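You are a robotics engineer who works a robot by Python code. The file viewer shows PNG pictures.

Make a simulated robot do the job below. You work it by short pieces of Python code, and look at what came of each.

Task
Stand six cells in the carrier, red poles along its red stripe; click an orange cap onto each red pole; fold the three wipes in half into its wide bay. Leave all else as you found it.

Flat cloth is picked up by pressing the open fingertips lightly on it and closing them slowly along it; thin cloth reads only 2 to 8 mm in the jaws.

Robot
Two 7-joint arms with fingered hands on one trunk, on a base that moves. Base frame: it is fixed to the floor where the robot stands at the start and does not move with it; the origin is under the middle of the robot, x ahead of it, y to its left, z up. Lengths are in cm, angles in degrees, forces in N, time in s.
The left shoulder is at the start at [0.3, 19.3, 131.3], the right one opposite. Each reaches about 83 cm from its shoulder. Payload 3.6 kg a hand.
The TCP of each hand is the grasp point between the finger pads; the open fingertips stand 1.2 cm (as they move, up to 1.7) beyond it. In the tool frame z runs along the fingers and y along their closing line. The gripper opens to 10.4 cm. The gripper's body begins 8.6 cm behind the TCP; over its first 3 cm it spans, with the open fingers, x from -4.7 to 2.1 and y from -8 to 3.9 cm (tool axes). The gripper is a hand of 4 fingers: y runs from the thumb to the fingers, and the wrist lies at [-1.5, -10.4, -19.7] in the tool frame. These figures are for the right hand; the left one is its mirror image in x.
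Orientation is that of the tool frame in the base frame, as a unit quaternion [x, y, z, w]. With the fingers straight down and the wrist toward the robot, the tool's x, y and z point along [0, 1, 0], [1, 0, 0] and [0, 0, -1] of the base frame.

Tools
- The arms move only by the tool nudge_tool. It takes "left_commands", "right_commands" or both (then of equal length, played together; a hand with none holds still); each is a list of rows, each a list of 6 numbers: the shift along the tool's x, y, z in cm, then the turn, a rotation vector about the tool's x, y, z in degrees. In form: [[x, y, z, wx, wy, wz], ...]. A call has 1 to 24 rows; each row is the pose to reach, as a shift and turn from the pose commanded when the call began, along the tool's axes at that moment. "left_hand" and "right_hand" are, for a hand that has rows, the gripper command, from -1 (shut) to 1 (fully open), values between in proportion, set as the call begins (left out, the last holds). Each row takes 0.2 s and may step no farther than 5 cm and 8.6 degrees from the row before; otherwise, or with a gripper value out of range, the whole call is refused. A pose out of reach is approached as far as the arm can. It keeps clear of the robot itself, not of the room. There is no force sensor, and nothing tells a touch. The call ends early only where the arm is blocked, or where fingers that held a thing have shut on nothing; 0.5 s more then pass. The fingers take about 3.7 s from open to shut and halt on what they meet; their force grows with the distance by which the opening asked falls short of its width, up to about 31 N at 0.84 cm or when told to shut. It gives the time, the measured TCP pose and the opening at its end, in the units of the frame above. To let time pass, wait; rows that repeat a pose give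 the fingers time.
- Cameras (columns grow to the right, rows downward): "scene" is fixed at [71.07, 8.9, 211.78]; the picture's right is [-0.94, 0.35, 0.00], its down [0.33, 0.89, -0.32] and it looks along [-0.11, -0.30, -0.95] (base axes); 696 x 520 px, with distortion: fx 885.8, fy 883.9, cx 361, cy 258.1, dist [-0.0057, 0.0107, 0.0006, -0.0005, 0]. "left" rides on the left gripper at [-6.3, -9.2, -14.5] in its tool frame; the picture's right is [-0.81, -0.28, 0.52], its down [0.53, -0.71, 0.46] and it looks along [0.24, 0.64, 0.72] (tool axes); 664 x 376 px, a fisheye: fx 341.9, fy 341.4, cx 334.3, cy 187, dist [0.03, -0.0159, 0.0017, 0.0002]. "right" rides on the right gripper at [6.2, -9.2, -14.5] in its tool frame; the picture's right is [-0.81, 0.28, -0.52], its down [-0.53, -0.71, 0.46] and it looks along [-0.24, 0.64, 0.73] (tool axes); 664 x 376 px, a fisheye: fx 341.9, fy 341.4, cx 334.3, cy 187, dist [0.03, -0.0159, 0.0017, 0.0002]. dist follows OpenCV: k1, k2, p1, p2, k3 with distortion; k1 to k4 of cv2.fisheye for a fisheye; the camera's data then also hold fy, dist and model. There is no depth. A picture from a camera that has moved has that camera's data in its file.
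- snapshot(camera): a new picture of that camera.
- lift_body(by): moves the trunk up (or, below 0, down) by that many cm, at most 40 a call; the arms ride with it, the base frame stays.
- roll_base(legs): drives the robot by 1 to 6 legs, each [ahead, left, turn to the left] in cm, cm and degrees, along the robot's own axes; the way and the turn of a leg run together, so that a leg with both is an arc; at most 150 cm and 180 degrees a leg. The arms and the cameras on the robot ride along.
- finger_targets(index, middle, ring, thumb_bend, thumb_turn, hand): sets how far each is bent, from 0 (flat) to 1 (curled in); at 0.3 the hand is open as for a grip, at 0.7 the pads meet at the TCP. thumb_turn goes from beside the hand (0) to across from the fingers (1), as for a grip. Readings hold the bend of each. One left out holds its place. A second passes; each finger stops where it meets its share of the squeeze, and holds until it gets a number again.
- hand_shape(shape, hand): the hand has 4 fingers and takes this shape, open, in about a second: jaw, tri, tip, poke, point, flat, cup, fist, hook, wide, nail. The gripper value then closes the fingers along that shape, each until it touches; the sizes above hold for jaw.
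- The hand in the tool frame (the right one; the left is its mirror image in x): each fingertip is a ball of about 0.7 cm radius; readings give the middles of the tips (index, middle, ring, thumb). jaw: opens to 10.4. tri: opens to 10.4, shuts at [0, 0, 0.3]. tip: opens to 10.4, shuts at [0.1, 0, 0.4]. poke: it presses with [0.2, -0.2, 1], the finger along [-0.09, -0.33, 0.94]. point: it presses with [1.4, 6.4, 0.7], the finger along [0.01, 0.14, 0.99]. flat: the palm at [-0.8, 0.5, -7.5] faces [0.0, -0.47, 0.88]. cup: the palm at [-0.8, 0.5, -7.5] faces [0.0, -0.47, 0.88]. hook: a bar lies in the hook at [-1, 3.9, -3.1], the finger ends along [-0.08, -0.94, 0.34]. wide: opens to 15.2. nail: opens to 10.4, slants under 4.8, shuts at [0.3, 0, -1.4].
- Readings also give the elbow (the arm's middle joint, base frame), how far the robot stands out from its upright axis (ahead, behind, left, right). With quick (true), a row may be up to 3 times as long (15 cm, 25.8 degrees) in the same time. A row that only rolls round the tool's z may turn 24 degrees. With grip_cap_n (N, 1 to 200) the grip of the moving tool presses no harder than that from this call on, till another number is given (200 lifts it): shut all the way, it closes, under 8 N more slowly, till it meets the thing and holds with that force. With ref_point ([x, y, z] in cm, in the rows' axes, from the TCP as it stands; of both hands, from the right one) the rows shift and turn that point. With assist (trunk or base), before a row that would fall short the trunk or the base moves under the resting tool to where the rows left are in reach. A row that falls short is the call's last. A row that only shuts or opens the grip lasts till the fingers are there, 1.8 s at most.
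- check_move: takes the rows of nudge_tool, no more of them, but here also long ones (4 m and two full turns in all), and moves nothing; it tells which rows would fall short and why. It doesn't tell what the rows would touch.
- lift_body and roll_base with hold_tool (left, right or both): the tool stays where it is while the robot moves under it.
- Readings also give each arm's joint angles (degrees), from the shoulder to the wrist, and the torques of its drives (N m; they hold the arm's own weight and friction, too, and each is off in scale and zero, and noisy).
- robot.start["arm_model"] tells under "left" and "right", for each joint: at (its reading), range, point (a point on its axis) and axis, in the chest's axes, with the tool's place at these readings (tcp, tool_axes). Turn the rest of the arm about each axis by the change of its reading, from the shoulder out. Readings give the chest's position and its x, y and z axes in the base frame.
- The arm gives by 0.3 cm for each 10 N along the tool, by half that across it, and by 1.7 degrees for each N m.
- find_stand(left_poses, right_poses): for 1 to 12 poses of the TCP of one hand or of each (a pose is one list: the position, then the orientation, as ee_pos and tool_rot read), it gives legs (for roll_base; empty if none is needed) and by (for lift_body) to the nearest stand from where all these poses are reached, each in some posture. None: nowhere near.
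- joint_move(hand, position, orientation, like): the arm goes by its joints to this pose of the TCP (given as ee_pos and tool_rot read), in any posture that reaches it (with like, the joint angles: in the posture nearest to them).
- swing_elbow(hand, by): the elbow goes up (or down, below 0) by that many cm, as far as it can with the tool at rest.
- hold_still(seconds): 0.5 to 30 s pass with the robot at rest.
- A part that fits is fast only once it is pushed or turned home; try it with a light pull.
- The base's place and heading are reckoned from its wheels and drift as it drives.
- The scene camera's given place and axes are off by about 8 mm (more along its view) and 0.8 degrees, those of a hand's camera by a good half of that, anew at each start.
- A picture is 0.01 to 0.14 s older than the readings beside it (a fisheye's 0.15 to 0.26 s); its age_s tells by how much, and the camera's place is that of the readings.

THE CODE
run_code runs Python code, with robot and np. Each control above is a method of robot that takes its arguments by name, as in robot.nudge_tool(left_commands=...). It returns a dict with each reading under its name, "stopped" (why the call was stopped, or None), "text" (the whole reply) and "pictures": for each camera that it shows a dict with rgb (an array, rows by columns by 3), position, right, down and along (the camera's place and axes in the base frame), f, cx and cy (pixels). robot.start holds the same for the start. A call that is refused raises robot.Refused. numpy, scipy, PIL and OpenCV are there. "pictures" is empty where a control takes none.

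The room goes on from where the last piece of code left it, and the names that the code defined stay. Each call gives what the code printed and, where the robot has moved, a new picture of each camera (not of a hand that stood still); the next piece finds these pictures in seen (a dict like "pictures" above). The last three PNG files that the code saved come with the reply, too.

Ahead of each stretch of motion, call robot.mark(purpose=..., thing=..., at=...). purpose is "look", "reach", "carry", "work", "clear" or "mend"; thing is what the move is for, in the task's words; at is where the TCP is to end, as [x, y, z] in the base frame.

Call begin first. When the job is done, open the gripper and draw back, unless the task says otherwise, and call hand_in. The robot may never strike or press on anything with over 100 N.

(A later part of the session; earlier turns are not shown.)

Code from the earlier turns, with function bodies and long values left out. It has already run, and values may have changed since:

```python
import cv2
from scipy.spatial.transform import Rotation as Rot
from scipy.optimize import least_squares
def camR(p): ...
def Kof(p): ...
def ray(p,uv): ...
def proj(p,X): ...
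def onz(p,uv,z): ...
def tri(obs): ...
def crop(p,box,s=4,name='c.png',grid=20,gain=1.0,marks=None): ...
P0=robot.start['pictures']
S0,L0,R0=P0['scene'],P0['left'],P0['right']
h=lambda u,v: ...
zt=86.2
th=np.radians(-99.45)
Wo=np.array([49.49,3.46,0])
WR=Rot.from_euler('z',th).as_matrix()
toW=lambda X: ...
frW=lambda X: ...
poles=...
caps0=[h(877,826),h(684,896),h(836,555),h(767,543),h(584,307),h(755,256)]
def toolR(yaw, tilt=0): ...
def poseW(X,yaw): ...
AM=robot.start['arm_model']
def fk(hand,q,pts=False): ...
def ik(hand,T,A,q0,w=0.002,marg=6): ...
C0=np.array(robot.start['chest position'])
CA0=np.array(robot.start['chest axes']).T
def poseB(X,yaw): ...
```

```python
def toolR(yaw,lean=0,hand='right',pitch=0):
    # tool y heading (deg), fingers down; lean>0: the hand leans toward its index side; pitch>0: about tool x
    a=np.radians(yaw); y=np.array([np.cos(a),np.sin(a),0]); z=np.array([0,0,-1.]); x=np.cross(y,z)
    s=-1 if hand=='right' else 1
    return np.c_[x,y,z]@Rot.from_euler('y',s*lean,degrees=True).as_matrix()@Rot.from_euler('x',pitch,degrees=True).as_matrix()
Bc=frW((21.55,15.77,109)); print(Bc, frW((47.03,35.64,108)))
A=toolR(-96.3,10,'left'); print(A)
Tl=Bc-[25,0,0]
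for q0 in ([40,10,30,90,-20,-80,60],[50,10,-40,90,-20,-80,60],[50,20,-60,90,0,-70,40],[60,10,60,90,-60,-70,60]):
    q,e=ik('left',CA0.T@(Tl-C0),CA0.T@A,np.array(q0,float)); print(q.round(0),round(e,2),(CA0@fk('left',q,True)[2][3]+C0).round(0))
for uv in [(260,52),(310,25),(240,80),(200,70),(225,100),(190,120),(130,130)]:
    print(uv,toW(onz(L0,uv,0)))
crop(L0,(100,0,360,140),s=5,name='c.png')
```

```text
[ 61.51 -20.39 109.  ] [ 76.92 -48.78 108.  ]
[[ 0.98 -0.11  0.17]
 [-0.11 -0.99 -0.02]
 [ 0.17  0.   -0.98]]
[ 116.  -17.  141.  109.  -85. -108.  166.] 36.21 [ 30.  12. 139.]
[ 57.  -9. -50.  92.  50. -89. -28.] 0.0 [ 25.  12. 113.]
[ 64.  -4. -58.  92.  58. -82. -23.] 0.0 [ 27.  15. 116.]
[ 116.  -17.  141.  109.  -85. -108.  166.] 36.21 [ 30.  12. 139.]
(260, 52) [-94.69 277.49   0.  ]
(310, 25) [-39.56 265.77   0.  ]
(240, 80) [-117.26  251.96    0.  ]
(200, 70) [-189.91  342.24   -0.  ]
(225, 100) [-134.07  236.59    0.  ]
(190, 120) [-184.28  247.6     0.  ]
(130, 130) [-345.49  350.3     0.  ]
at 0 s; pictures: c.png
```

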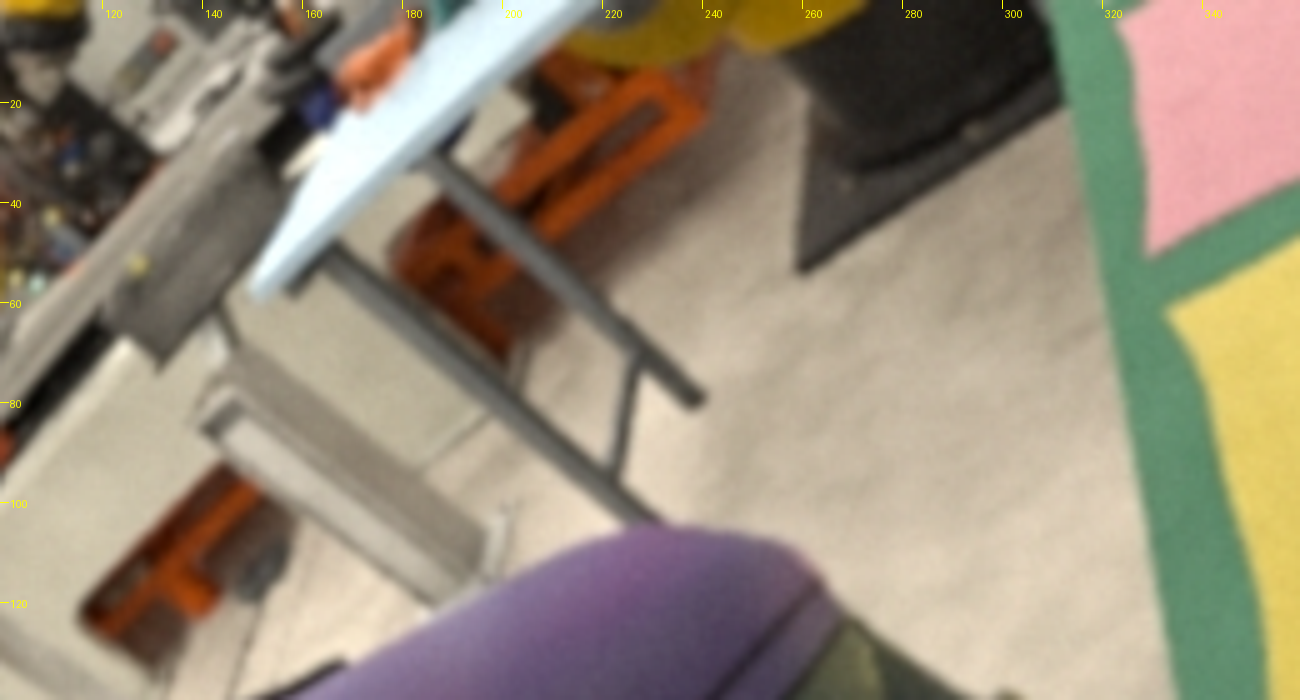

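```python
qa=np.array(AM['left']['at']); qb=np.array([60,-5,-54,92,54,-85,-25.])
for s in np.linspace(0,1,9):
    T,Ax,P=fk('left',qa+(qb-qa)*s,True); Tb=CA0@T+C0; Ab=CA0@Ax
    print(round(s,2),Tb.round(0),'z',Ab[:,2].round(2),'cam',(Tb+Ab@[-6.3,-9.2,-14.5]).round(0))
ST=dict(robot.start)   # last readings
LOG=[]                 # pictures with readings
def upd(r):
    for k,v in r.items():
        if k not in('pictures','text'): ST[k]=v
    return r
def pose(hd): return np.array(ST[hd+'_ee_pos'],float),Rot.from_quat(ST[hd+'_tool_rot']).as_matrix()
def brief(r=None):
    print('t',ST['t'],'stopped',ST['stopped'],'base',ST['robot x, y, heading'],'out',ST['stands out'],'chest',ST['chest position'],'trunk',ST['trunk travel left (down, up)'])
    for hd in('left','right'): print(' ',hd,ST[hd+'_ee_pos'],ST[hd+'_tool_rot'],'w',ST[hd+'_width'],'q',ST[hd+'_joint angles'],'elb',ST[hd+'_elbow'])
from scipy.spatial.transform import Slerp
def dense(p0,R0,wps,rad=3.0):
    # polyline through the waypoints, corners rounded
    Ps=[np.array(p0,float)]+[np.array(w[0],float) for w in wps]; Rs=[R0]+[w[1] for w in wps]
    d=[max(np.linalg.norm(Ps[i+1]-Ps[i]),np.degrees(Rot.from_matrix(Rs[i].T@Rs[i+1]).magnitude())*0.5,1e-3) for i in range(len(Ps)-1)]
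    s=np.r_[0,np.cumsum(d)]; u=np.linspace(0,s[-1],600)
    P=np.stack([np.interp(u,s,[p[k] for p in Ps]) for k in range(3)],1)
    if len(Ps)>2 and rad>0:
        n=int(min(rad/(u[1]-u[0]),250))
        if n>0:
            pad=np.r_[2*P[0]-P[n:0:-1],P,2*P[-1]-P[-2:-n-2:-1]]
            ker=np.ones(2*n+1)/(2*n+1); P=np.stack([np.convolve(pad[:,k],ker,'valid') for k in range(3)],1)
    return u,P,Slerp(s,Rot.from_matrix(np.array(Rs)))
def rows_for(hd,wps,n=None,step=3.5,rad=3.0,ease=0.25,start=None):
    p0,R0=start if start is not None else pose(hd); u,P,sl=dense(p0,R0,wps,rad)
    if n is None: n=max(1,int(np.ceil(u[-1]/step/(1-ease))))
    t=np.linspace(0,1,400); v=np.minimum(1,np.minimum(t+.02,1.02-t)/max(ease,1e-6)); c=np.r_[0,np.cumsum((v[1:]+v[:-1])/2)]; c/=c[-1]
    rows=[]
    for k in range(1,n+1):
        x=min(np.interp(k/n,t,c)*u[-1],u[-1]*(1-1e-12)); p=np.array([np.interp(x,u,P[:,j]) for j in range(3)])
        rows.append([float(a) for a in np.r_[R0.T@(p-p0),np.degrees(Rot.from_matrix(R0.T@sl([x]).as_matrix()[0]).as_rotvec())]])
    return rows
def go(left=None,right=None,lg=None,rg=None,n=None,step=3.5,rad=3.0,ease=0.25,check=False,**kw):
    W={k:v for k,v in(('left',left),('right',right)) if v is not None}
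    if n is None: n=min(24,max(len(rows_for(k,v,None,step,rad,ease)) for k,v in W.items()))
    a={k+'_commands':rows_for(k,v,n,step,rad,ease) for k,v in W.items()}
    if check:
        r=robot.check_move(**a); print(n,'rows:',r['text']); return r
    if lg is not None: a['left_hand']=lg
    if rg is not None: a['right_hand']=rg
    r=upd(robot.nudge_tool(**a,**kw))
    if r['stopped']: print('STOPPED',r['stopped'])
    return r
STAND=[0]
def snap(tag,cams=('left','right','scene')):
    out={}
    for c in cams:
        r=robot.snapshot(camera=c); upd(r); p=dict(r['pictures'][c]); p['cam']=c; p['tag']=tag; p['stand']=STAND[0]
        p['st']={k:v for k,v in ST.items() if k!='arm_model'}
        LOG.append(p); out[c]=p
    return out
for c,p in P0.items():
    p.update(cam=c,tag='start',stand=0,st={k:v for k,v in robot.start.items() if k not in('pictures','arm_model','text')}); LOG.append(p)
g=lambda w: float(np.clip(w/10.4*2-1,-1,1))
r=robot.snapshot(camera='left'); print(r.keys()); print(r['text'])
```

```text
0.0 [ 48.  -5. 109.] z [-0.  0. -1.] cam [ 39. -11. 123.]
0.12 [ 39. -17. 110.] z [-0.4  -0.48 -0.78] cam [ 37. -14. 128.]
0.25 [ 32. -26. 120.] z [-0.62 -0.76 -0.17] cam [ 38. -14. 133.]
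0.38 [ 33. -28. 132.] z [-0.42 -0.76  0.51] cam [ 41. -12. 134.]
0.5 [ 41. -27. 139.] z [ 0.16 -0.54  0.82] cam [ 45. -11. 131.]
0.62 [ 50. -24. 136.] z [ 0.75 -0.31  0.59] cam [ 45. -10. 125.]
0.75 [ 54. -22. 126.] z [ 0.99 -0.17 -0.05] cam [ 41. -11. 120.]
0.88 [ 48. -21. 114.] z [ 0.72 -0.11 -0.68] cam [ 34. -11. 119.]
1.0 [ 37. -20. 108.] z [ 0.16 -0.01 -0.99] cam [ 29. -10. 121.]
dict_keys(['stopped', 'text', 'taken', 'pictures'])
taken
at 0 s; pictures: none, as the robot has not moved
```

```python
def snap(tag,cams=('left','right','scene')):
    out={}
    for c in cams:
        r=robot.snapshot(camera=c); p=dict(r['pictures'][c]); p['cam']=c; p['tag']=tag; p['stand']=STAND[0]
        p['st']={k:v for k,v in ST.items() if k!='arm_model'}
        LOG.append(p); out[c]=p
    return out
robot.mark(purpose='reach',thing='cell',at=[61.5,-20.4,109])
try:
    r=upd(robot.joint_move(hand='left',position=[float(x) for x in Tl],orientation=[float(x) for x in Rot.from_matrix(A).as_quat()],like=[60,-5,-54,92,54,-85,-25.]))
    brief(); V1=snap('flip')
except robot.Refused as e: print('REF',e)
```

```text
t 4.8 stopped None base [-0.03, 0.11, 0.1] out [41.0, 26.0, 26.0, 46.0] chest [-1.78, 0.0, 131.57] trunk [-53.6, 0.0]
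  left [36.52, -20.36, 109.02] [0.995, -0.054, 0.087, 0.005] w 10.36 q [74.5, 1.5, -69.9, 91.9, 67.6, -70.6, -16.8] elb [29.5, 17.3, 120.5]
  right [31.32, -36.94, 107.15] [0.706, 0.708, 0.001, -0.001] w 10.36 q [0.3, 35.9, 34.2, 134.6, 48.9, -100.4, 5.1] elb [-0.1, -38.9, 106.9]
at 5 s; pictures: scene, left
```

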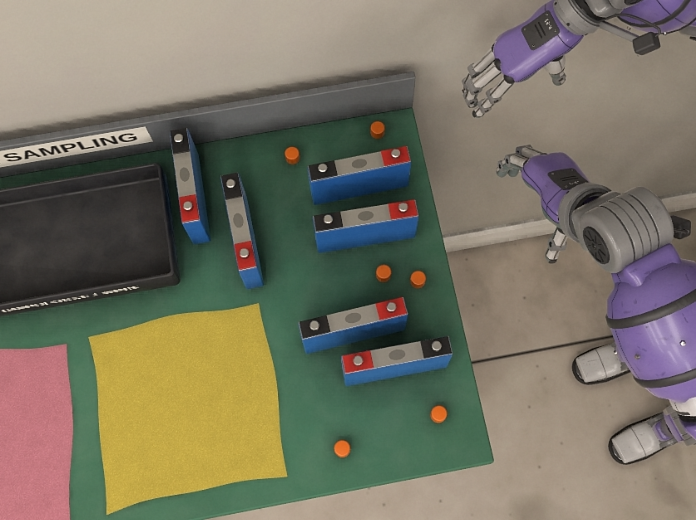

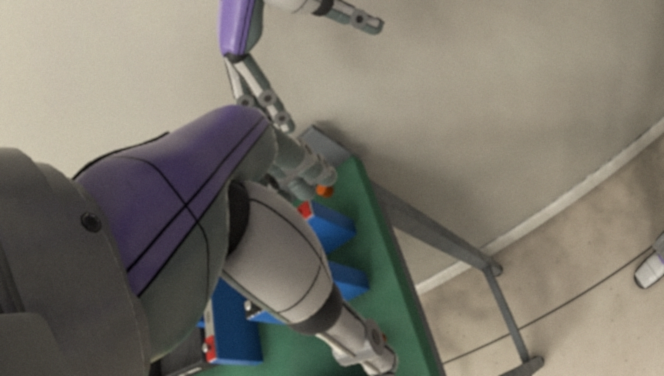

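```python
r=upd(robot.roll_base(legs=[[25,0,0]])); STAND[0]=1; brief(); V2=snap('end0')
crop(V2['scene'],(396,150,696,520),s=3,name='c.png')
```

```text
t 11.1 stopped stopped in leg 1: the robot was blocked (the scanner: something stands in the base's way); the commanded pose is now the measured one base [23.21, -0.08, -0.1] out [41.0, 26.0, 26.0, 46.0] chest [21.26, -0.08, 131.57] trunk [-53.7, 0.0]
  left [59.49, -20.57, 108.99] [0.995, -0.056, 0.088, 0.005] w 10.36 q [74.5, 1.4, -70.0, 92.0, 67.5, -70.5, -16.8] elb [52.6, 17.1, 120.5]
  right [54.27, -37.09, 107.14] [0.707, 0.707, 0.001, -0.001] w 10.36 q [0.3, 35.9, 34.3, 134.7, 48.9, -100.4, 5.2] elb [22.9, -39.0, 106.9]
at 11 s; pictures: scene, right, left, c.png
```

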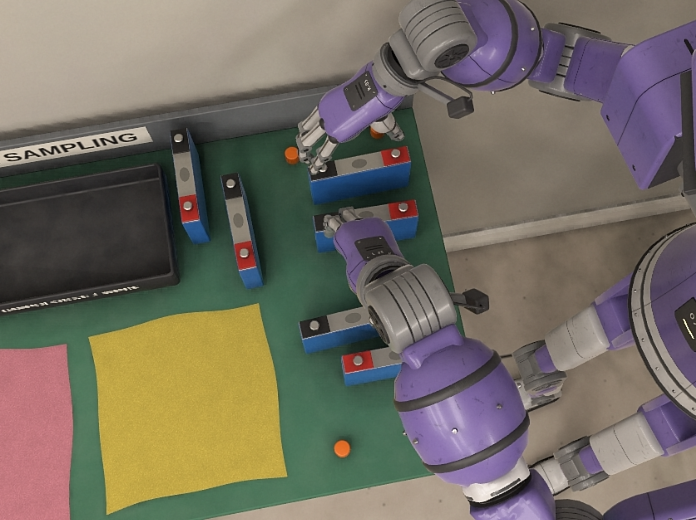

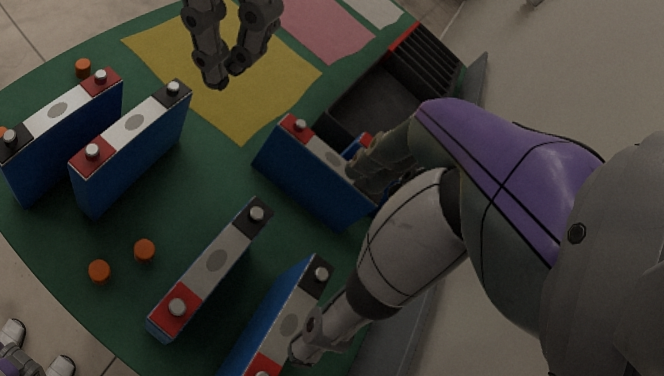

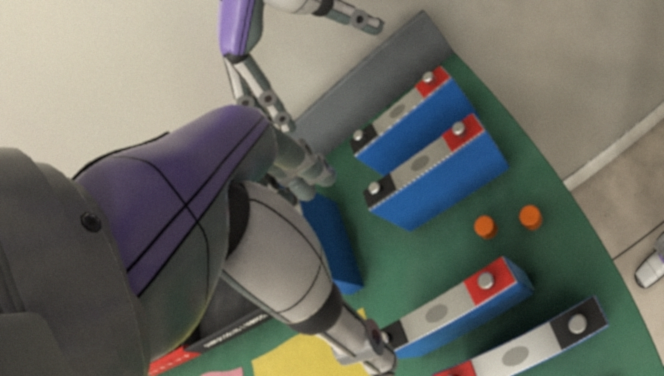

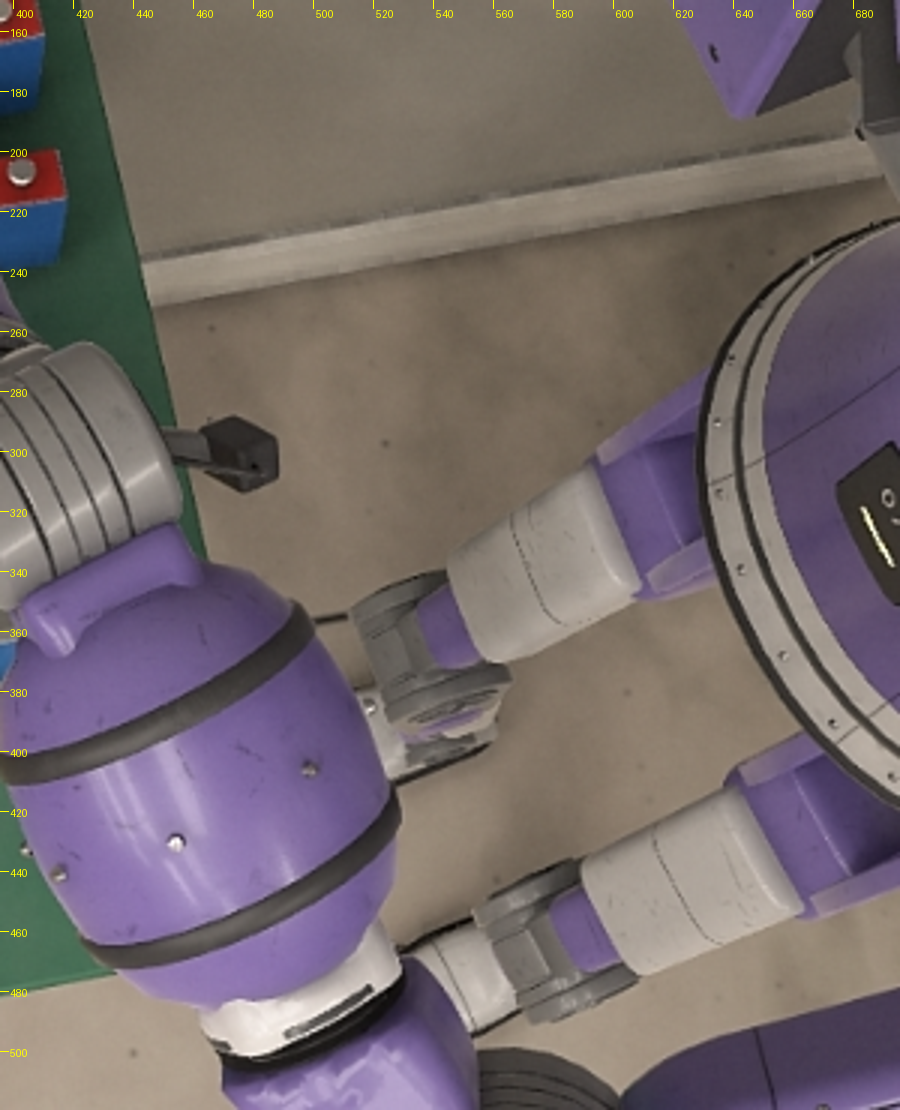

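```python
S=V2['scene']
for z in (85,95,105,115,125): print('waist',z,onz(S,(628,300),z)-[23.2,0,0],onz(S,(660,400),z)-[23.2,0,0])
for z in (35,45,55): print('knee',z,onz(S,(514,355),z)-[23.2,0,0],onz(S,(555,458),z)-[23.2,0,0])
for z in (65,75,85): print('thigh',z,onz(S,(594,305),z)-[23.2,0,0],onz(S,(637,412),z)-[23.2,0,0])
crop(V2['right'],(0,40,340,376),s=4,gain=1.6,name='c.png')
crop(V2['left'],(330,40,630,376),s=4,name='c2.png')
crop(V2['right'],(300,0,500,170),s=7,gain=1.8,name='c3.png')
```

```text
waist 85 [ -1.9  -11.29  85.  ] [ 0.3   3.81 85.  ]
waist 95 [ 2.03 -9.69 95.  ] [ 4.05  4.21 95.  ]
waist 105 [  5.95  -8.1  105.  ] [  7.8    4.61 105.  ]
waist 115 [  9.88  -6.51 115.  ] [ 11.55   5.01 115.  ]
waist 125 [ 13.8   -4.92 125.  ] [ 15.31   5.41 125.  ]
knee 35 [  5.3  -16.73  35.  ] [ 5.93  4.95 35.  ]
knee 45 [  7.71 -15.28  45.  ] [ 8.31  5.17 45.  ]
knee 55 [ 10.12 -13.83  55.  ] [10.68  5.39 55.  ]
thigh 65 [ -3.87 -15.68  65.  ] [-2.75  3.48 65.  ]
thigh 75 [ -0.35 -14.01  75.  ] [ 0.7   3.85 75.  ]
thigh 85 [  3.18 -12.33  85.  ] [ 4.15  4.22 85.  ]
at 11 s; pictures: c.png, c2.png, c3.png
```

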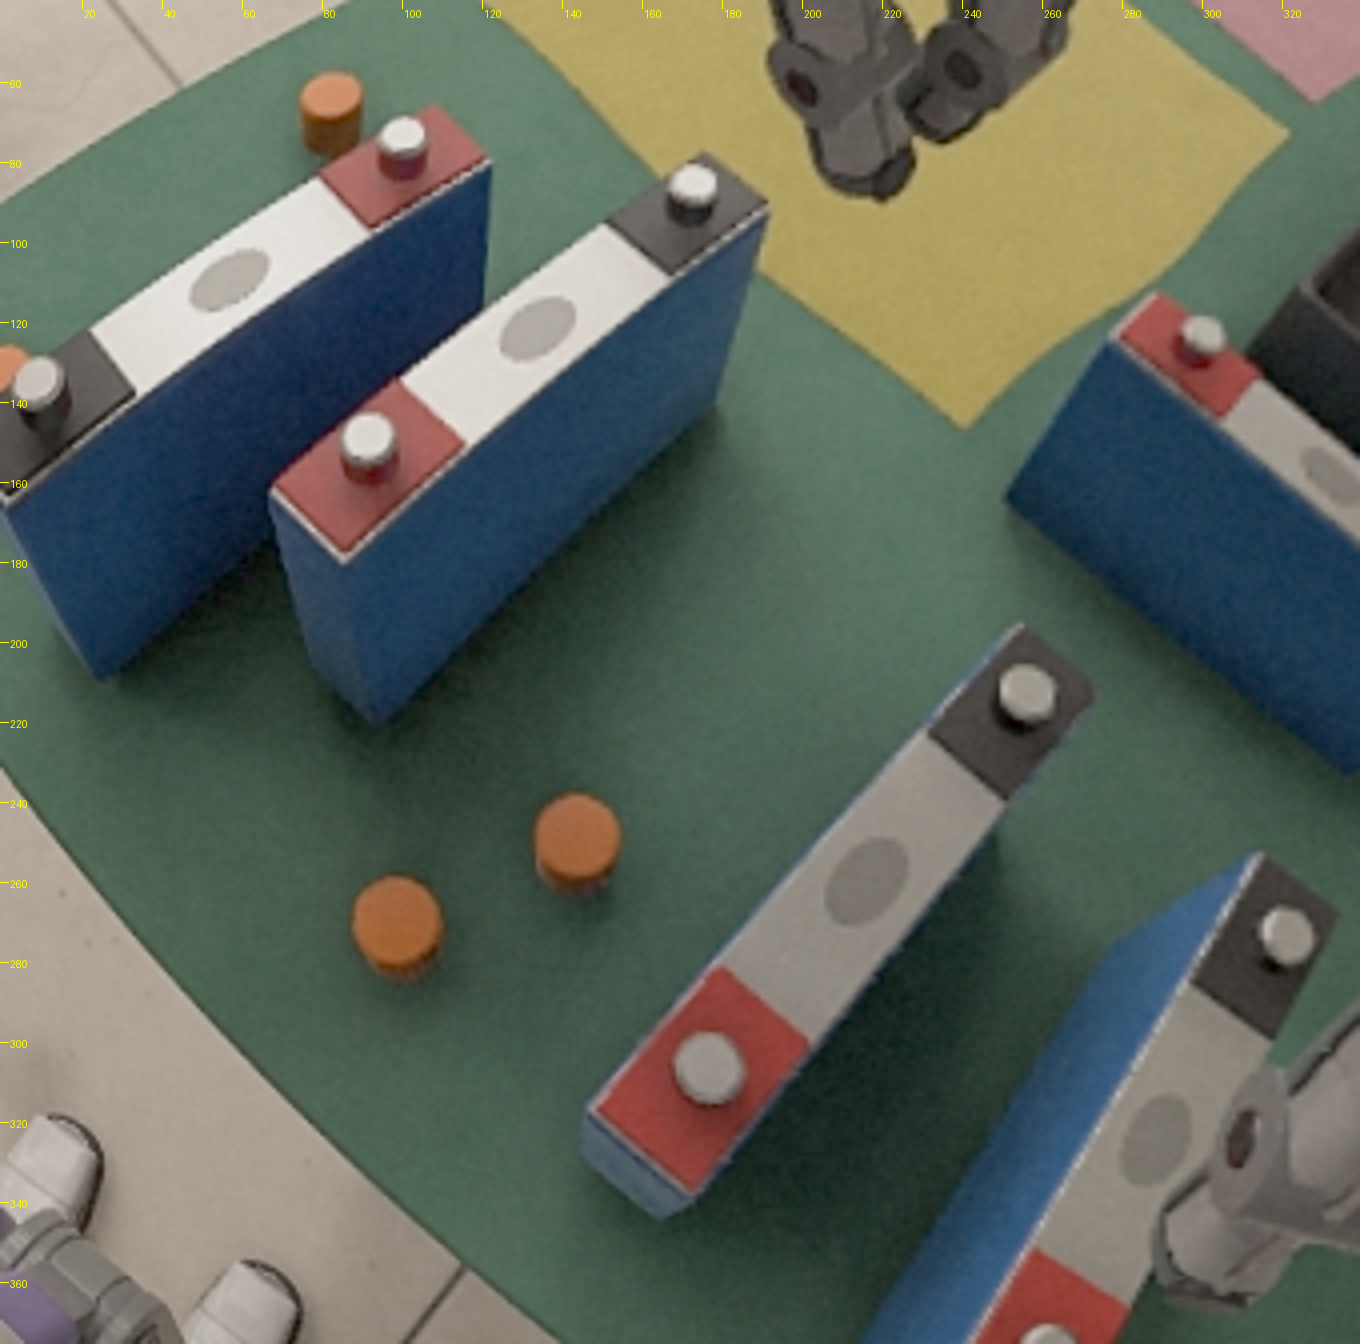

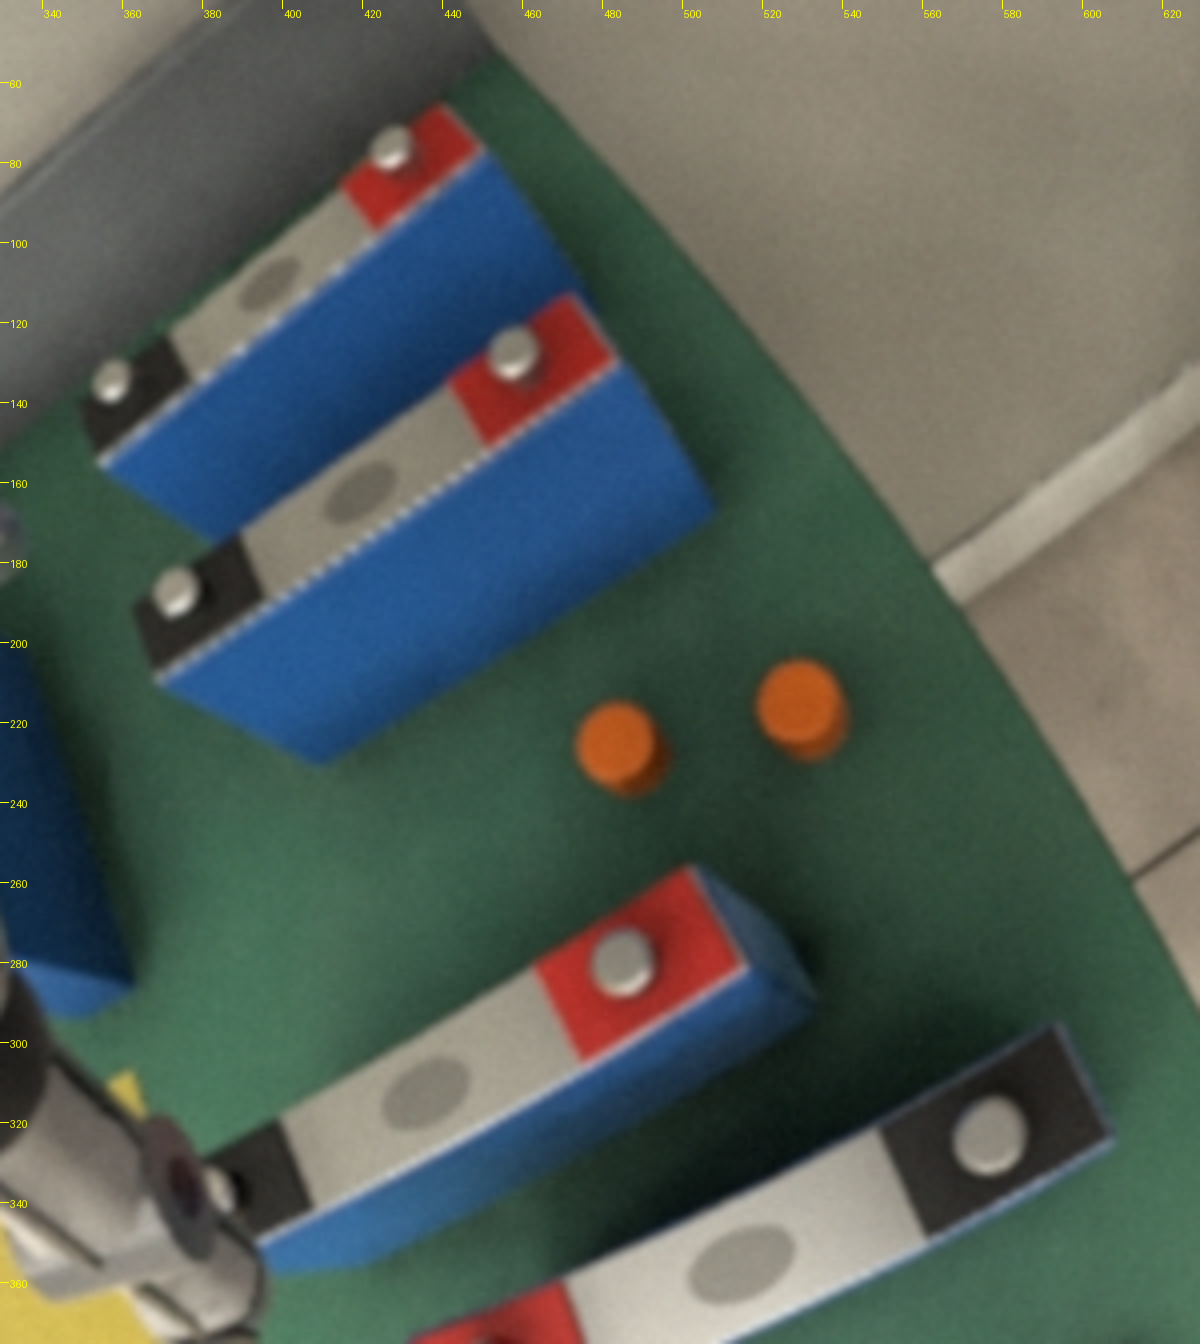

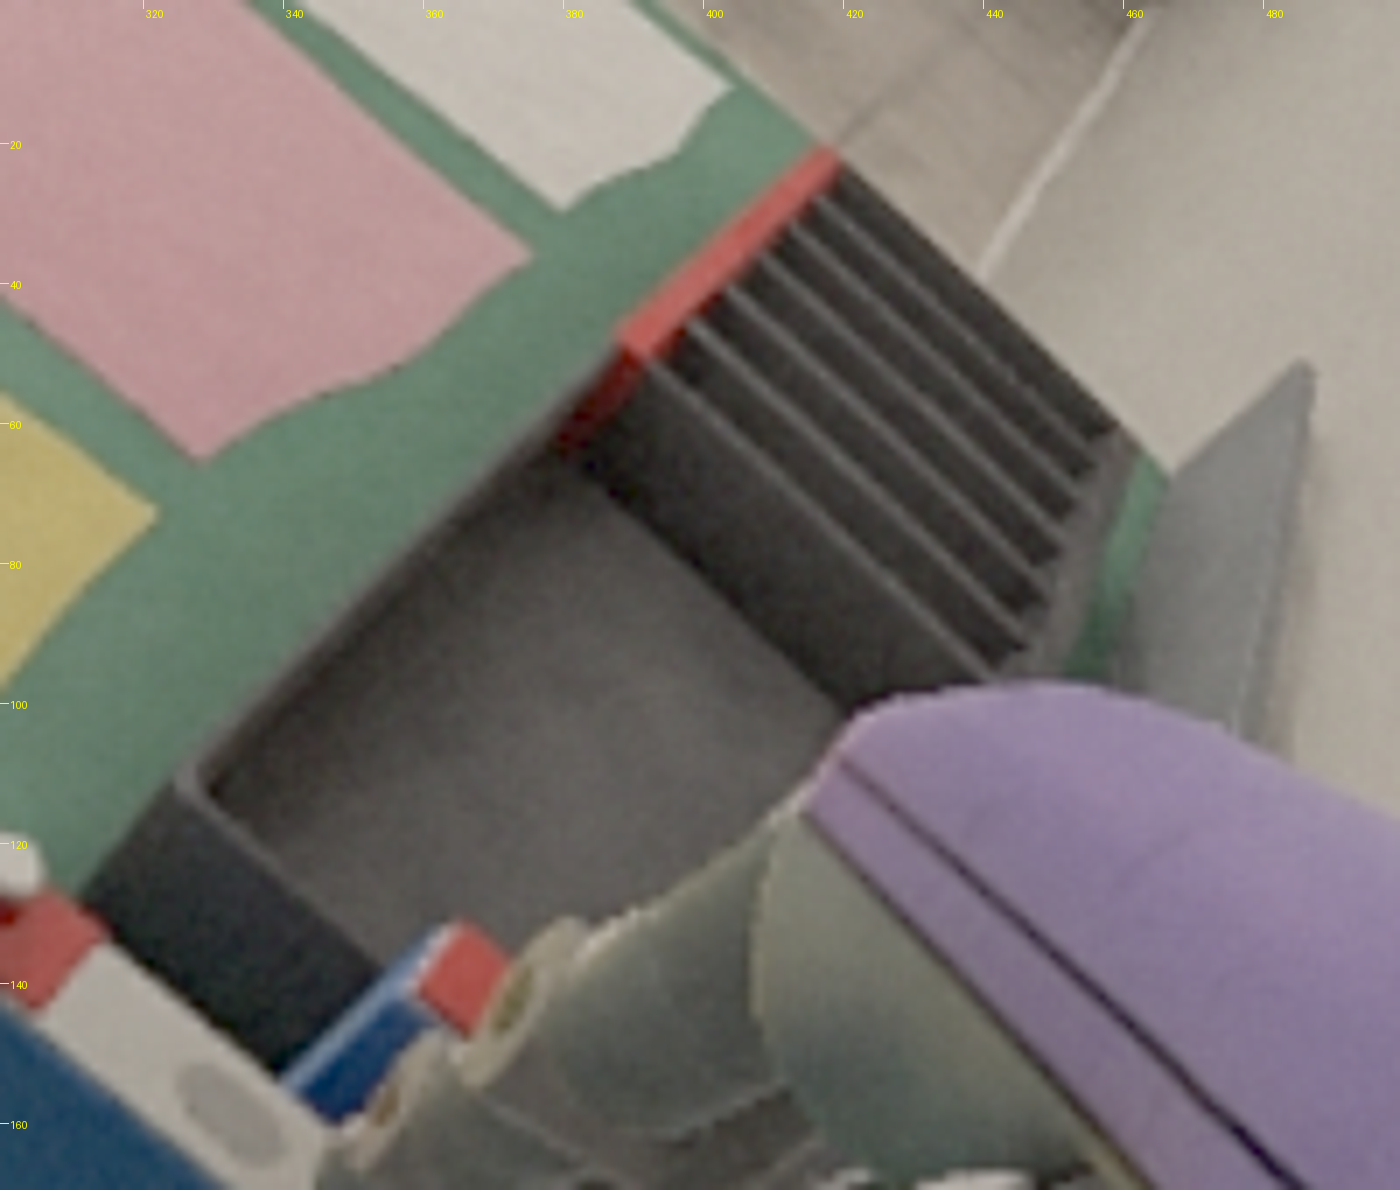

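```python
PAR={}; PRI={}
def setp(n,v,sig=None,mean=None):
    PAR[n]=np.atleast_1d(np.array(v,float))
    if sig is not None: PRI[n]=(PAR[n].copy() if mean is None else np.atleast_1d(np.array(mean,float)),np.broadcast_to(np.array(sig,float),PAR[n].shape).copy())
rv=lambda v: cv2.Rodrigues(np.radians(np.array(v,float)))[0]
def Rz(a):
    a=np.radians(a); c,s=np.cos(a),np.sin(a); return np.array([[c,-s,0],[s,c,0],[0,0,1.]])
setp('m_left',np.zeros(6),[.3]*3+[.3]*3); setp('m_right',np.zeros(6),[.3]*3+[.3]*3); setp('m_scene',np.zeros(6),[.6,.6,1.]+[.6]*3)
PIV={}
def newstand(k,init=None,sig=(3,3,3)):
    PIV[k]=np.r_[ST['robot x, y, heading'][:2],0.]; setp(f's{k}',np.zeros(3) if init is None else init,sig)
PIV[0]=np.zeros(3); setp('s0',np.zeros(3),1e-3); newstand(1,sig=(.6,.6,.6))
# world = table frame W ; odometry -> W
def o2w(k,P=PAR):
    s=P[f's{k}']; R=Rz(s[2]); t=PIV[k]-R@PIV[k]+np.r_[s[:2],0]
    return WR.T@R, WR.T@(t-Wo)
def orth(M):
    u,_,v=np.linalg.svd(M); return u@v
def vid(p):
    if 'id' not in p:
        p['id']=[i for i,q in enumerate(LOG) if q is p][0]
        p['R0']=orth(camR(p))
        setp(f"v{p['id']}",np.zeros(6),[.04]*3+[.07]*3)
    return p['id']
def cam(p,P=PAR):
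    i=vid(p); m=P['m_'+p['cam']]+(P[f'v{i}'] if p['cam']!='scene' else 0)
    Rc=p['R0'].T; pos=np.array(p['position'])+Rc@m[:3]; Rc=Rc@rv(m[3:])
    R,t=o2w(p['stand'] if p['cam']!='scene' else 0,P); pos=R@pos+t; Rc=R@Rc
    return dict(position=pos,right=Rc[:,0],down=Rc[:,1],along=Rc[:,2],f=p['f'],fy=p['fy'],cx=p['cx'],cy=p['cy'],dist=p['dist'],model=p['model'],rgb=p['rgb'])
def fit(names,resf,loss='soft_l1',fs=1.0,nfev=30):
    sizes=[len(PAR[n]) for n in names]; idx=np.r_[0,np.cumsum(sizes)]
    def un(x):
        P=dict(PAR)
        for i,n in enumerate(names): P[n]=x[idx[i]:idx[i+1]]
        return P
    def f(x):
        P=un(x); r=resf(P)
        if loss: r=np.sign(r)*fs*np.sqrt(np.log1p((r/fs)**2)) if loss=='cauchy' else np.sign(r)*fs*np.sqrt(2*(np.sqrt(1+(r/fs)**2)-1))
        return np.concatenate([r]+[(P[n]-PRI[n][0])/PRI[n][1] for n in names if n in PRI])
    s=least_squares(f,np.concatenate([PAR[n] for n in names]),max_nfev=nfev,x_scale=1.0)
    P=un(s.x)
    for n in names: PAR[n]=P[n].copy()
    cov=np.linalg.pinv(s.jac.T@s.jac); sd=np.sqrt(np.diag(cov))
    return {n:sd[idx[i]:idx[i+1]] for i,n in enumerate(names)}
for k,(r_,b_) in poles.items():
    a,c=toW(onz(S0,r_,96.3)),toW(onz(S0,b_,96.3)); setp('c'+k,np.r_[((a+c)/2)[:2],np.degrees(np.arctan2(*(a-c)[1::-1]))])
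for i,c in enumerate(caps0): setp(f'k{i+1}',toW(onz(S0,c,88.2))[:2])
setp('zt',86.2); setp('cell',[14.2,2.5,9.1],1); setp('pole',[5.35,1.0],.5); setp('caph',2.0,.5); setp('y1',[28.67,28.63]);setp('y2',[3.29,28.5]);setp('y4',[28.13,53.59])
def pt(n,P):
    zt=P['zt'][0]
    if n[0]=='k': return np.r_[P[n],zt+P['caph'][0]]
    if n[0]=='y': return np.r_[P[n],zt+.15]
    c=P['c'+n[0]]; u=Rz(c[2])[:,0]; H=P['cell'][2]; o=np.r_[c[:2],zt+H]
    if n[1:]=='v': return o
    return o+u*P['pole'][0]*(1 if n[1:]=='r' else -1)+[0,0,P['pole'][1]]
cr=lambda o,s,d:{k:(v[0]/s+o[0]-.5,v[1]/s+o[1]-.5) for k,v in d.items()}
OBS=[(S0,{**{k+'r':v[0] for k,v in poles.items()},**{k+'b':v[1] for k,v in poles.items()},**{f'k{i+1}':c for i,c in enumerate(caps0)},
      **cr((280,110),4,dict(Av=(468,978),Bv=(292,831),Cv=(343,423),Dv=(317,214),k3=(552,670),k4=(414,646),k5=(48,174),k6=(390,70))),**cr((0,110),6,dict(Fv=(1108,387),Fr=(1126,572),Fb=(1069,165))),'y1':h(517,606),'y2':h(574,953),'y4':h(178,675)}),
 (L0,cr((0,0),2,dict(Ab=(925,437),Ar=(858,264),Br=(1014,295),Bb=(921,160),Cr=(1303,249),Cb=(1183,104),Db=(1289,66),Er=(1034,16),k1=(827,535),k2=(748,356),k3=(1162,415),k4=(1152,332),y1=(1004,150),y2=(711,294),y4=(884,10),Av=(895,353),Bv=(969,234),Cv=(1240,185)))),
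 (R0,{**cr((0,0),2,dict(Ab=(330,28),Br=(453,60),Bb=(541,16),Cr=(581,232),Cb=(663,160),Db=(749,241),k1=(248,65),k3=(422,239),k4=(487,222),y1=(606,129),y4=(706,65),Av=(387,16),Bv=(496,46),Cv=(619,204))),**cr((330,0),8,dict(Er=(178,330),Eb=(578,667),Fr=(576,497)))}),
 (V2['right'],cr((0,40),4,dict(Ar=(402,131),Ab=(38,377),Br=(369,436),Bb=(692,182),Cr=(709,1068),Cb=(1027,692),Db=(1287,936),Er=(1203,333),k2=(331,92),k3=(397,919),k4=(577,836),y1=(964,428),y4=(1290,131),Av=(229,281),Bv=(538,328),Cv=(867,881),Dv=(1156,1139),Ev=(1330,477)))),
 (V2['left'],cr((330,40),4,dict(Dr=(391,146),Db=(113,380),Cr=(513,351),Cb=(175,591),Br=(622,961),Ab=(990,1135),k3=(799,701),k4=(615,742),Dv=(269,284),Cv=(361,493),Bv=(426,1094),Av=(741,1264))))]
def res_pts(P):
    out=[]
    for p,d in OBS:
        out.append((proj(cam(p,P),[pt(n,P) for n in d])-np.array(list(d.values()))).ravel()/0.5)
    return np.concatenate(out)
names=['m_left','m_right','m_scene','s1','zt','cell','pole','caph','y1','y2','y4']+['c'+k for k in 'ABCDEF']+[f'k{i}' for i in range(1,7)]+[f'v{vid(p)}' for p,_ in OBS[1:]]
sd=fit(names,res_pts)
for n in names: print(n,PAR[n],sd[n])
print(np.std(res_pts(PAR))*.5)
```

```text
m_left [-0.23 -0.24  0.11 -0.28 -0.2   0.09] [0.15 0.12 0.17 0.15 0.14 0.16]
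m_right [-0.25  0.36 -0.28 -0.41 -0.46  0.01] [0.16 0.2  0.18 0.15 0.14 0.16]
m_scene [-0.    0.4   0.7  -0.48  0.26  0.64] [0.43 0.42 0.7  0.2  0.21 0.2 ]
s1 [0.04 0.13 0.05] [0.18 0.13 0.11]
zt [85.48] [0.38]
cell [14.2   2.5   9.05] [1.   1.   0.12]
pole [5.31 1.13] [0.04 0.03]
caph [1.63] [0.1]
y1 [27.42 28.35] [0.19 0.33]
y2 [ 2.2  28.51] [0.18 0.33]
y4 [27.23 53.14] [0.26 0.52]
cA [14.12 10.79 89.25] [0.11 0.19 0.32]
cB [ 20.26  15.56 -87.37] [0.13 0.22 0.3 ]
cC [ 34.46  10.91 -91.58] [0.19 0.2  0.29]
cD [ 42.52  10.21 -88.78] [0.24 0.21 0.41]
cE [  37.29   28.56 -178.63] [0.24 0.33 0.49]
cF [  45.78   35.01 -180.66] [0.3  0.38 0.58]
k1 [6.33 6.13] [0.12 0.17]
k2 [ 4.3  20.32] [0.15 0.27]
k3 [26.18  4.76] [0.14 0.16]
k4 [28.11  9.49] [0.16 0.19]
k5 [49.46 19.32] [0.32 0.26]
k6 [51.19  5.58] [0.32 0.23]
v2 [-0.02 -0.02 -0.02  0.01 -0.04 -0.02] [0.04 0.04 0.04 0.07 0.07 0.07]
v1 [ 0.01 -0.   -0.01  0.01 -0.01  0.03] [0.04 0.04 0.04 0.06 0.06 0.06]
v7 [-0.01  0.01  0.01 -0.03 -0.01 -0.03] [0.04 0.04 0.04 0.06 0.07 0.06]
v6 [ 0.01  0.01  0.02 -0.03  0.02  0.03] [0.04 0.04 0.04 0.07 0.07 0.07]
0.4193828954330792
at 11 s; pictures: none, as the robot has not moved
```

```python
c=cam(V2['right']); zt=PAR['zt'][0]
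def onX(c,uv,X):
    d=ray(c,uv); o=c['position']; return o+d*(X-o[0])/d[0]
print('outer corner bottom',onz(cam(S0),(178.5,283),zt),'top',tri([(cam(S0),(171,273.5)),(c,(325.5,111))]))
for z in (89.5,90,90.5):
    print(z,[onz(c,uv,z)[:2] for uv in [(392.5,52),(397.5,45.5),(403,40.5),(408,36),(412.5,32),(416.5,28)]],onz(c,(446,92),z))
print('stripe',onz(c,(387,48),90.3),onz(c,(391,50),90.3),onz(c,(417,20),90.3),onz(c,(420,22),90.3),onz(c,(459,60),90.3))
print('floor',onz(c,(382.5,66),zt+.3))
for n,uv in dict(p1=(328,65.5),p2=(376,36),w1=(380,29.5),w2=(404,12),tb=(466,67)).items(): print(n,onz(c,uv,zt))
def W2O(X,R=None,k=None):
    Rm,t=o2w(STAND[0] if k is None else k)
    return Rm.T@(np.array(X,float)-t) if R is None else (Rm.T@(np.array(X,float)-t),Rm.T@R)
def poseInW(hd,st=None,k=None,P=PAR):
    st=ST if st is None else st; Rm,t=o2w(STAND[0] if k is None else k,P)
    return Rm@np.array(st[hd+'_ee_pos'])+t,Rm@Rot.from_quat(st[hd+'_tool_rot']).as_matrix()
def baseW():
    b=ST['robot x, y, heading']; Rm,t=o2w(STAND[0]); return np.r_[(Rm@[b[0],b[1],0]+t)[:2],b[2]+np.degrees(np.arctan2(Rm[1,0],Rm[0,0]))]
def cellgrasp(k,hd,z,lean=8,off=0):
    cc=PAR['c'+k]; yaw=cc[2]+(-90 if hd=='right' else 90)
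    return W2O(np.r_[cc[:2],z]+Rz(cc[2])[:,0]*off,toolR(yaw,lean,hd))
print(baseW(),poseInW('right')[0],poseInW('left')[0])
print(cellgrasp('F','right',101),cellgrasp('B','left',101))
go(right=[cellgrasp('F','right',106),cellgrasp('F','right',101),cellgrasp('F','right',93)],left=[cellgrasp('B','left',101),cellgrasp('B','left',93)],check=True);
```

```text
outer corner bottom [32.79 39.34 85.48] top (array([32.82, 39.48, 90.31]), [0.02, 0.02])
89.5 [array([34.34, 71.91]), array([34.17, 76.62]), array([34.32, 81.35]), array([34.47, 86.08]), array([34.63, 90.73]), array([34.7 , 95.56])] [49.85 76.02 89.5 ]
90 [array([34.34, 70.8 ]), array([34.17, 75.44]), array([34.32, 80.09]), array([34.47, 84.75]), array([34.63, 89.33]), array([34.69, 94.08])] [49.61 74.85 90.  ]
90.5 [array([34.34, 69.69]), array([34.18, 74.26]), array([34.32, 78.84]), array([34.47, 83.42]), array([34.62, 87.93]), array([34.69, 92.6 ])] [49.37 73.68 90.5 ]
stripe [32.89 69.8  90.3 ] [33.81 70.41 90.3 ] [33.25 99.   90.3 ] [34.27 99.49 90.3 ] [49.88 98.51 90.3 ]
floor [34.78 70.74 85.78]
p1 [26.88 56.56 85.48]
p2 [28.57 81.6  85.48]
w1 [27.91 86.54 85.48]
w2 [ 28.26 111.35  85.48]
tb [ 55.59 113.54  85.48]
[  7.67 -25.33  99.4 ] [ 39.05  11.41 107.14] [ 21.89  13.84 108.99]
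(array([ 76.43, -47.63, 101.  ]), array([[ 0.17,  0.98, -0.02],
       [ 0.97, -0.18, -0.14],
       [-0.14,  0.  , -0.99]])) (array([ 61.46, -19.25, 101.  ]), array([[ 0.98, -0.12,  0.14],
       [-0.12, -0.99, -0.02],
       [ 0.14,  0.  , -0.99]]))
15 rows: every row is in reach
left fingertips at the last pose, as now bent (base frame): [[60.2, -24.9, 92.6], [61.9, -25.2, 92.8], [63.5, -25.5, 93.4], [62.2, -13.4, 92.8]]
right fingertips at the last pose, as now bent (base frame): [[82.2, -48.1, 92.6], [82.0, -49.8, 92.8], [81.7, -51.4, 93.4], [70.6, -46.6, 92.8]]
at 11 s; pictures: scene
```

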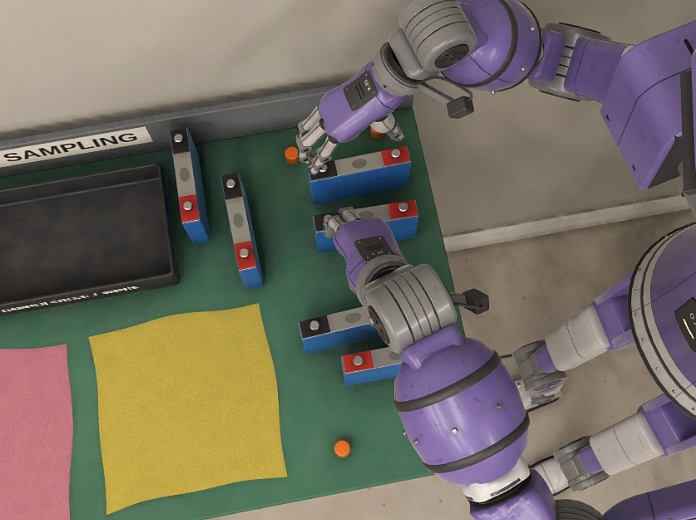

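```python
pF=cellgrasp('F','right',99.5); pB=cellgrasp('B','left',99.5)
robot.mark(purpose='reach',thing='cells',at=[float(x) for x in pF[0]])
go(right=[(pF[0]+[-4,1,4],pF[1]),pF],left=[(pB[0]+[0,0,3],pB[1]),pB],lg=g(4.8),rg=g(4.8))
brief(); print(ST['left_fingertips'],ST['right_fingertips']); V3=snap('hover1')
def big(p,name,s=2,gain=1.0,marks=None): crop(p,(0,0,p['rgb'].shape[1],p['rgb'].shape[0]),s=s,name=name,gain=gain,grid=50,marks=marks)
allp=[k+s for k in 'ABCDEF' for s in 'rbv']+[f'k{i}' for i in range(1,7)]
for c_,gn in (('left',1),('right',1.6)): big(V3[c_],c_+'.png',gain=gn,marks=proj(cam(V3[c_]),[pt(n,PAR) for n in allp]))
```

```text
t 14.4 stopped None base [23.21, -0.08, -0.1] out [60.0, 26.0, 26.0, 52.0] chest [21.27, -0.08, 131.57] trunk [-53.7, 0.0]
  left [61.46, -19.27, 99.49] [0.996, -0.058, 0.071, 0.003] w 4.72 q [66.2, 3.0, -73.3, 83.3, 66.4, -62.5, -27.8] elb [50.7, 18.0, 116.2]
  right [76.4, -47.58, 99.48] [0.765, 0.641, -0.052, 0.046] w 4.84 q [39.1, 37.5, -0.8, 74.4, 26.5, -71.9, -2.1] elb [38.9, -38.3, 112.0]
[[-0.63, 3.14, 0.43], [1.06, 3.12, 0.41], [2.76, 3.23, -0.03], [-0.01, -3.21, 0.3]] [[0.59, 3.21, 0.36], [-1.11, 3.1, 0.29], [-2.69, 3.16, -0.02], [0.07, -3.27, 0.22]]
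at 14 s; pictures: scene, right, left, left.png, right.png
```

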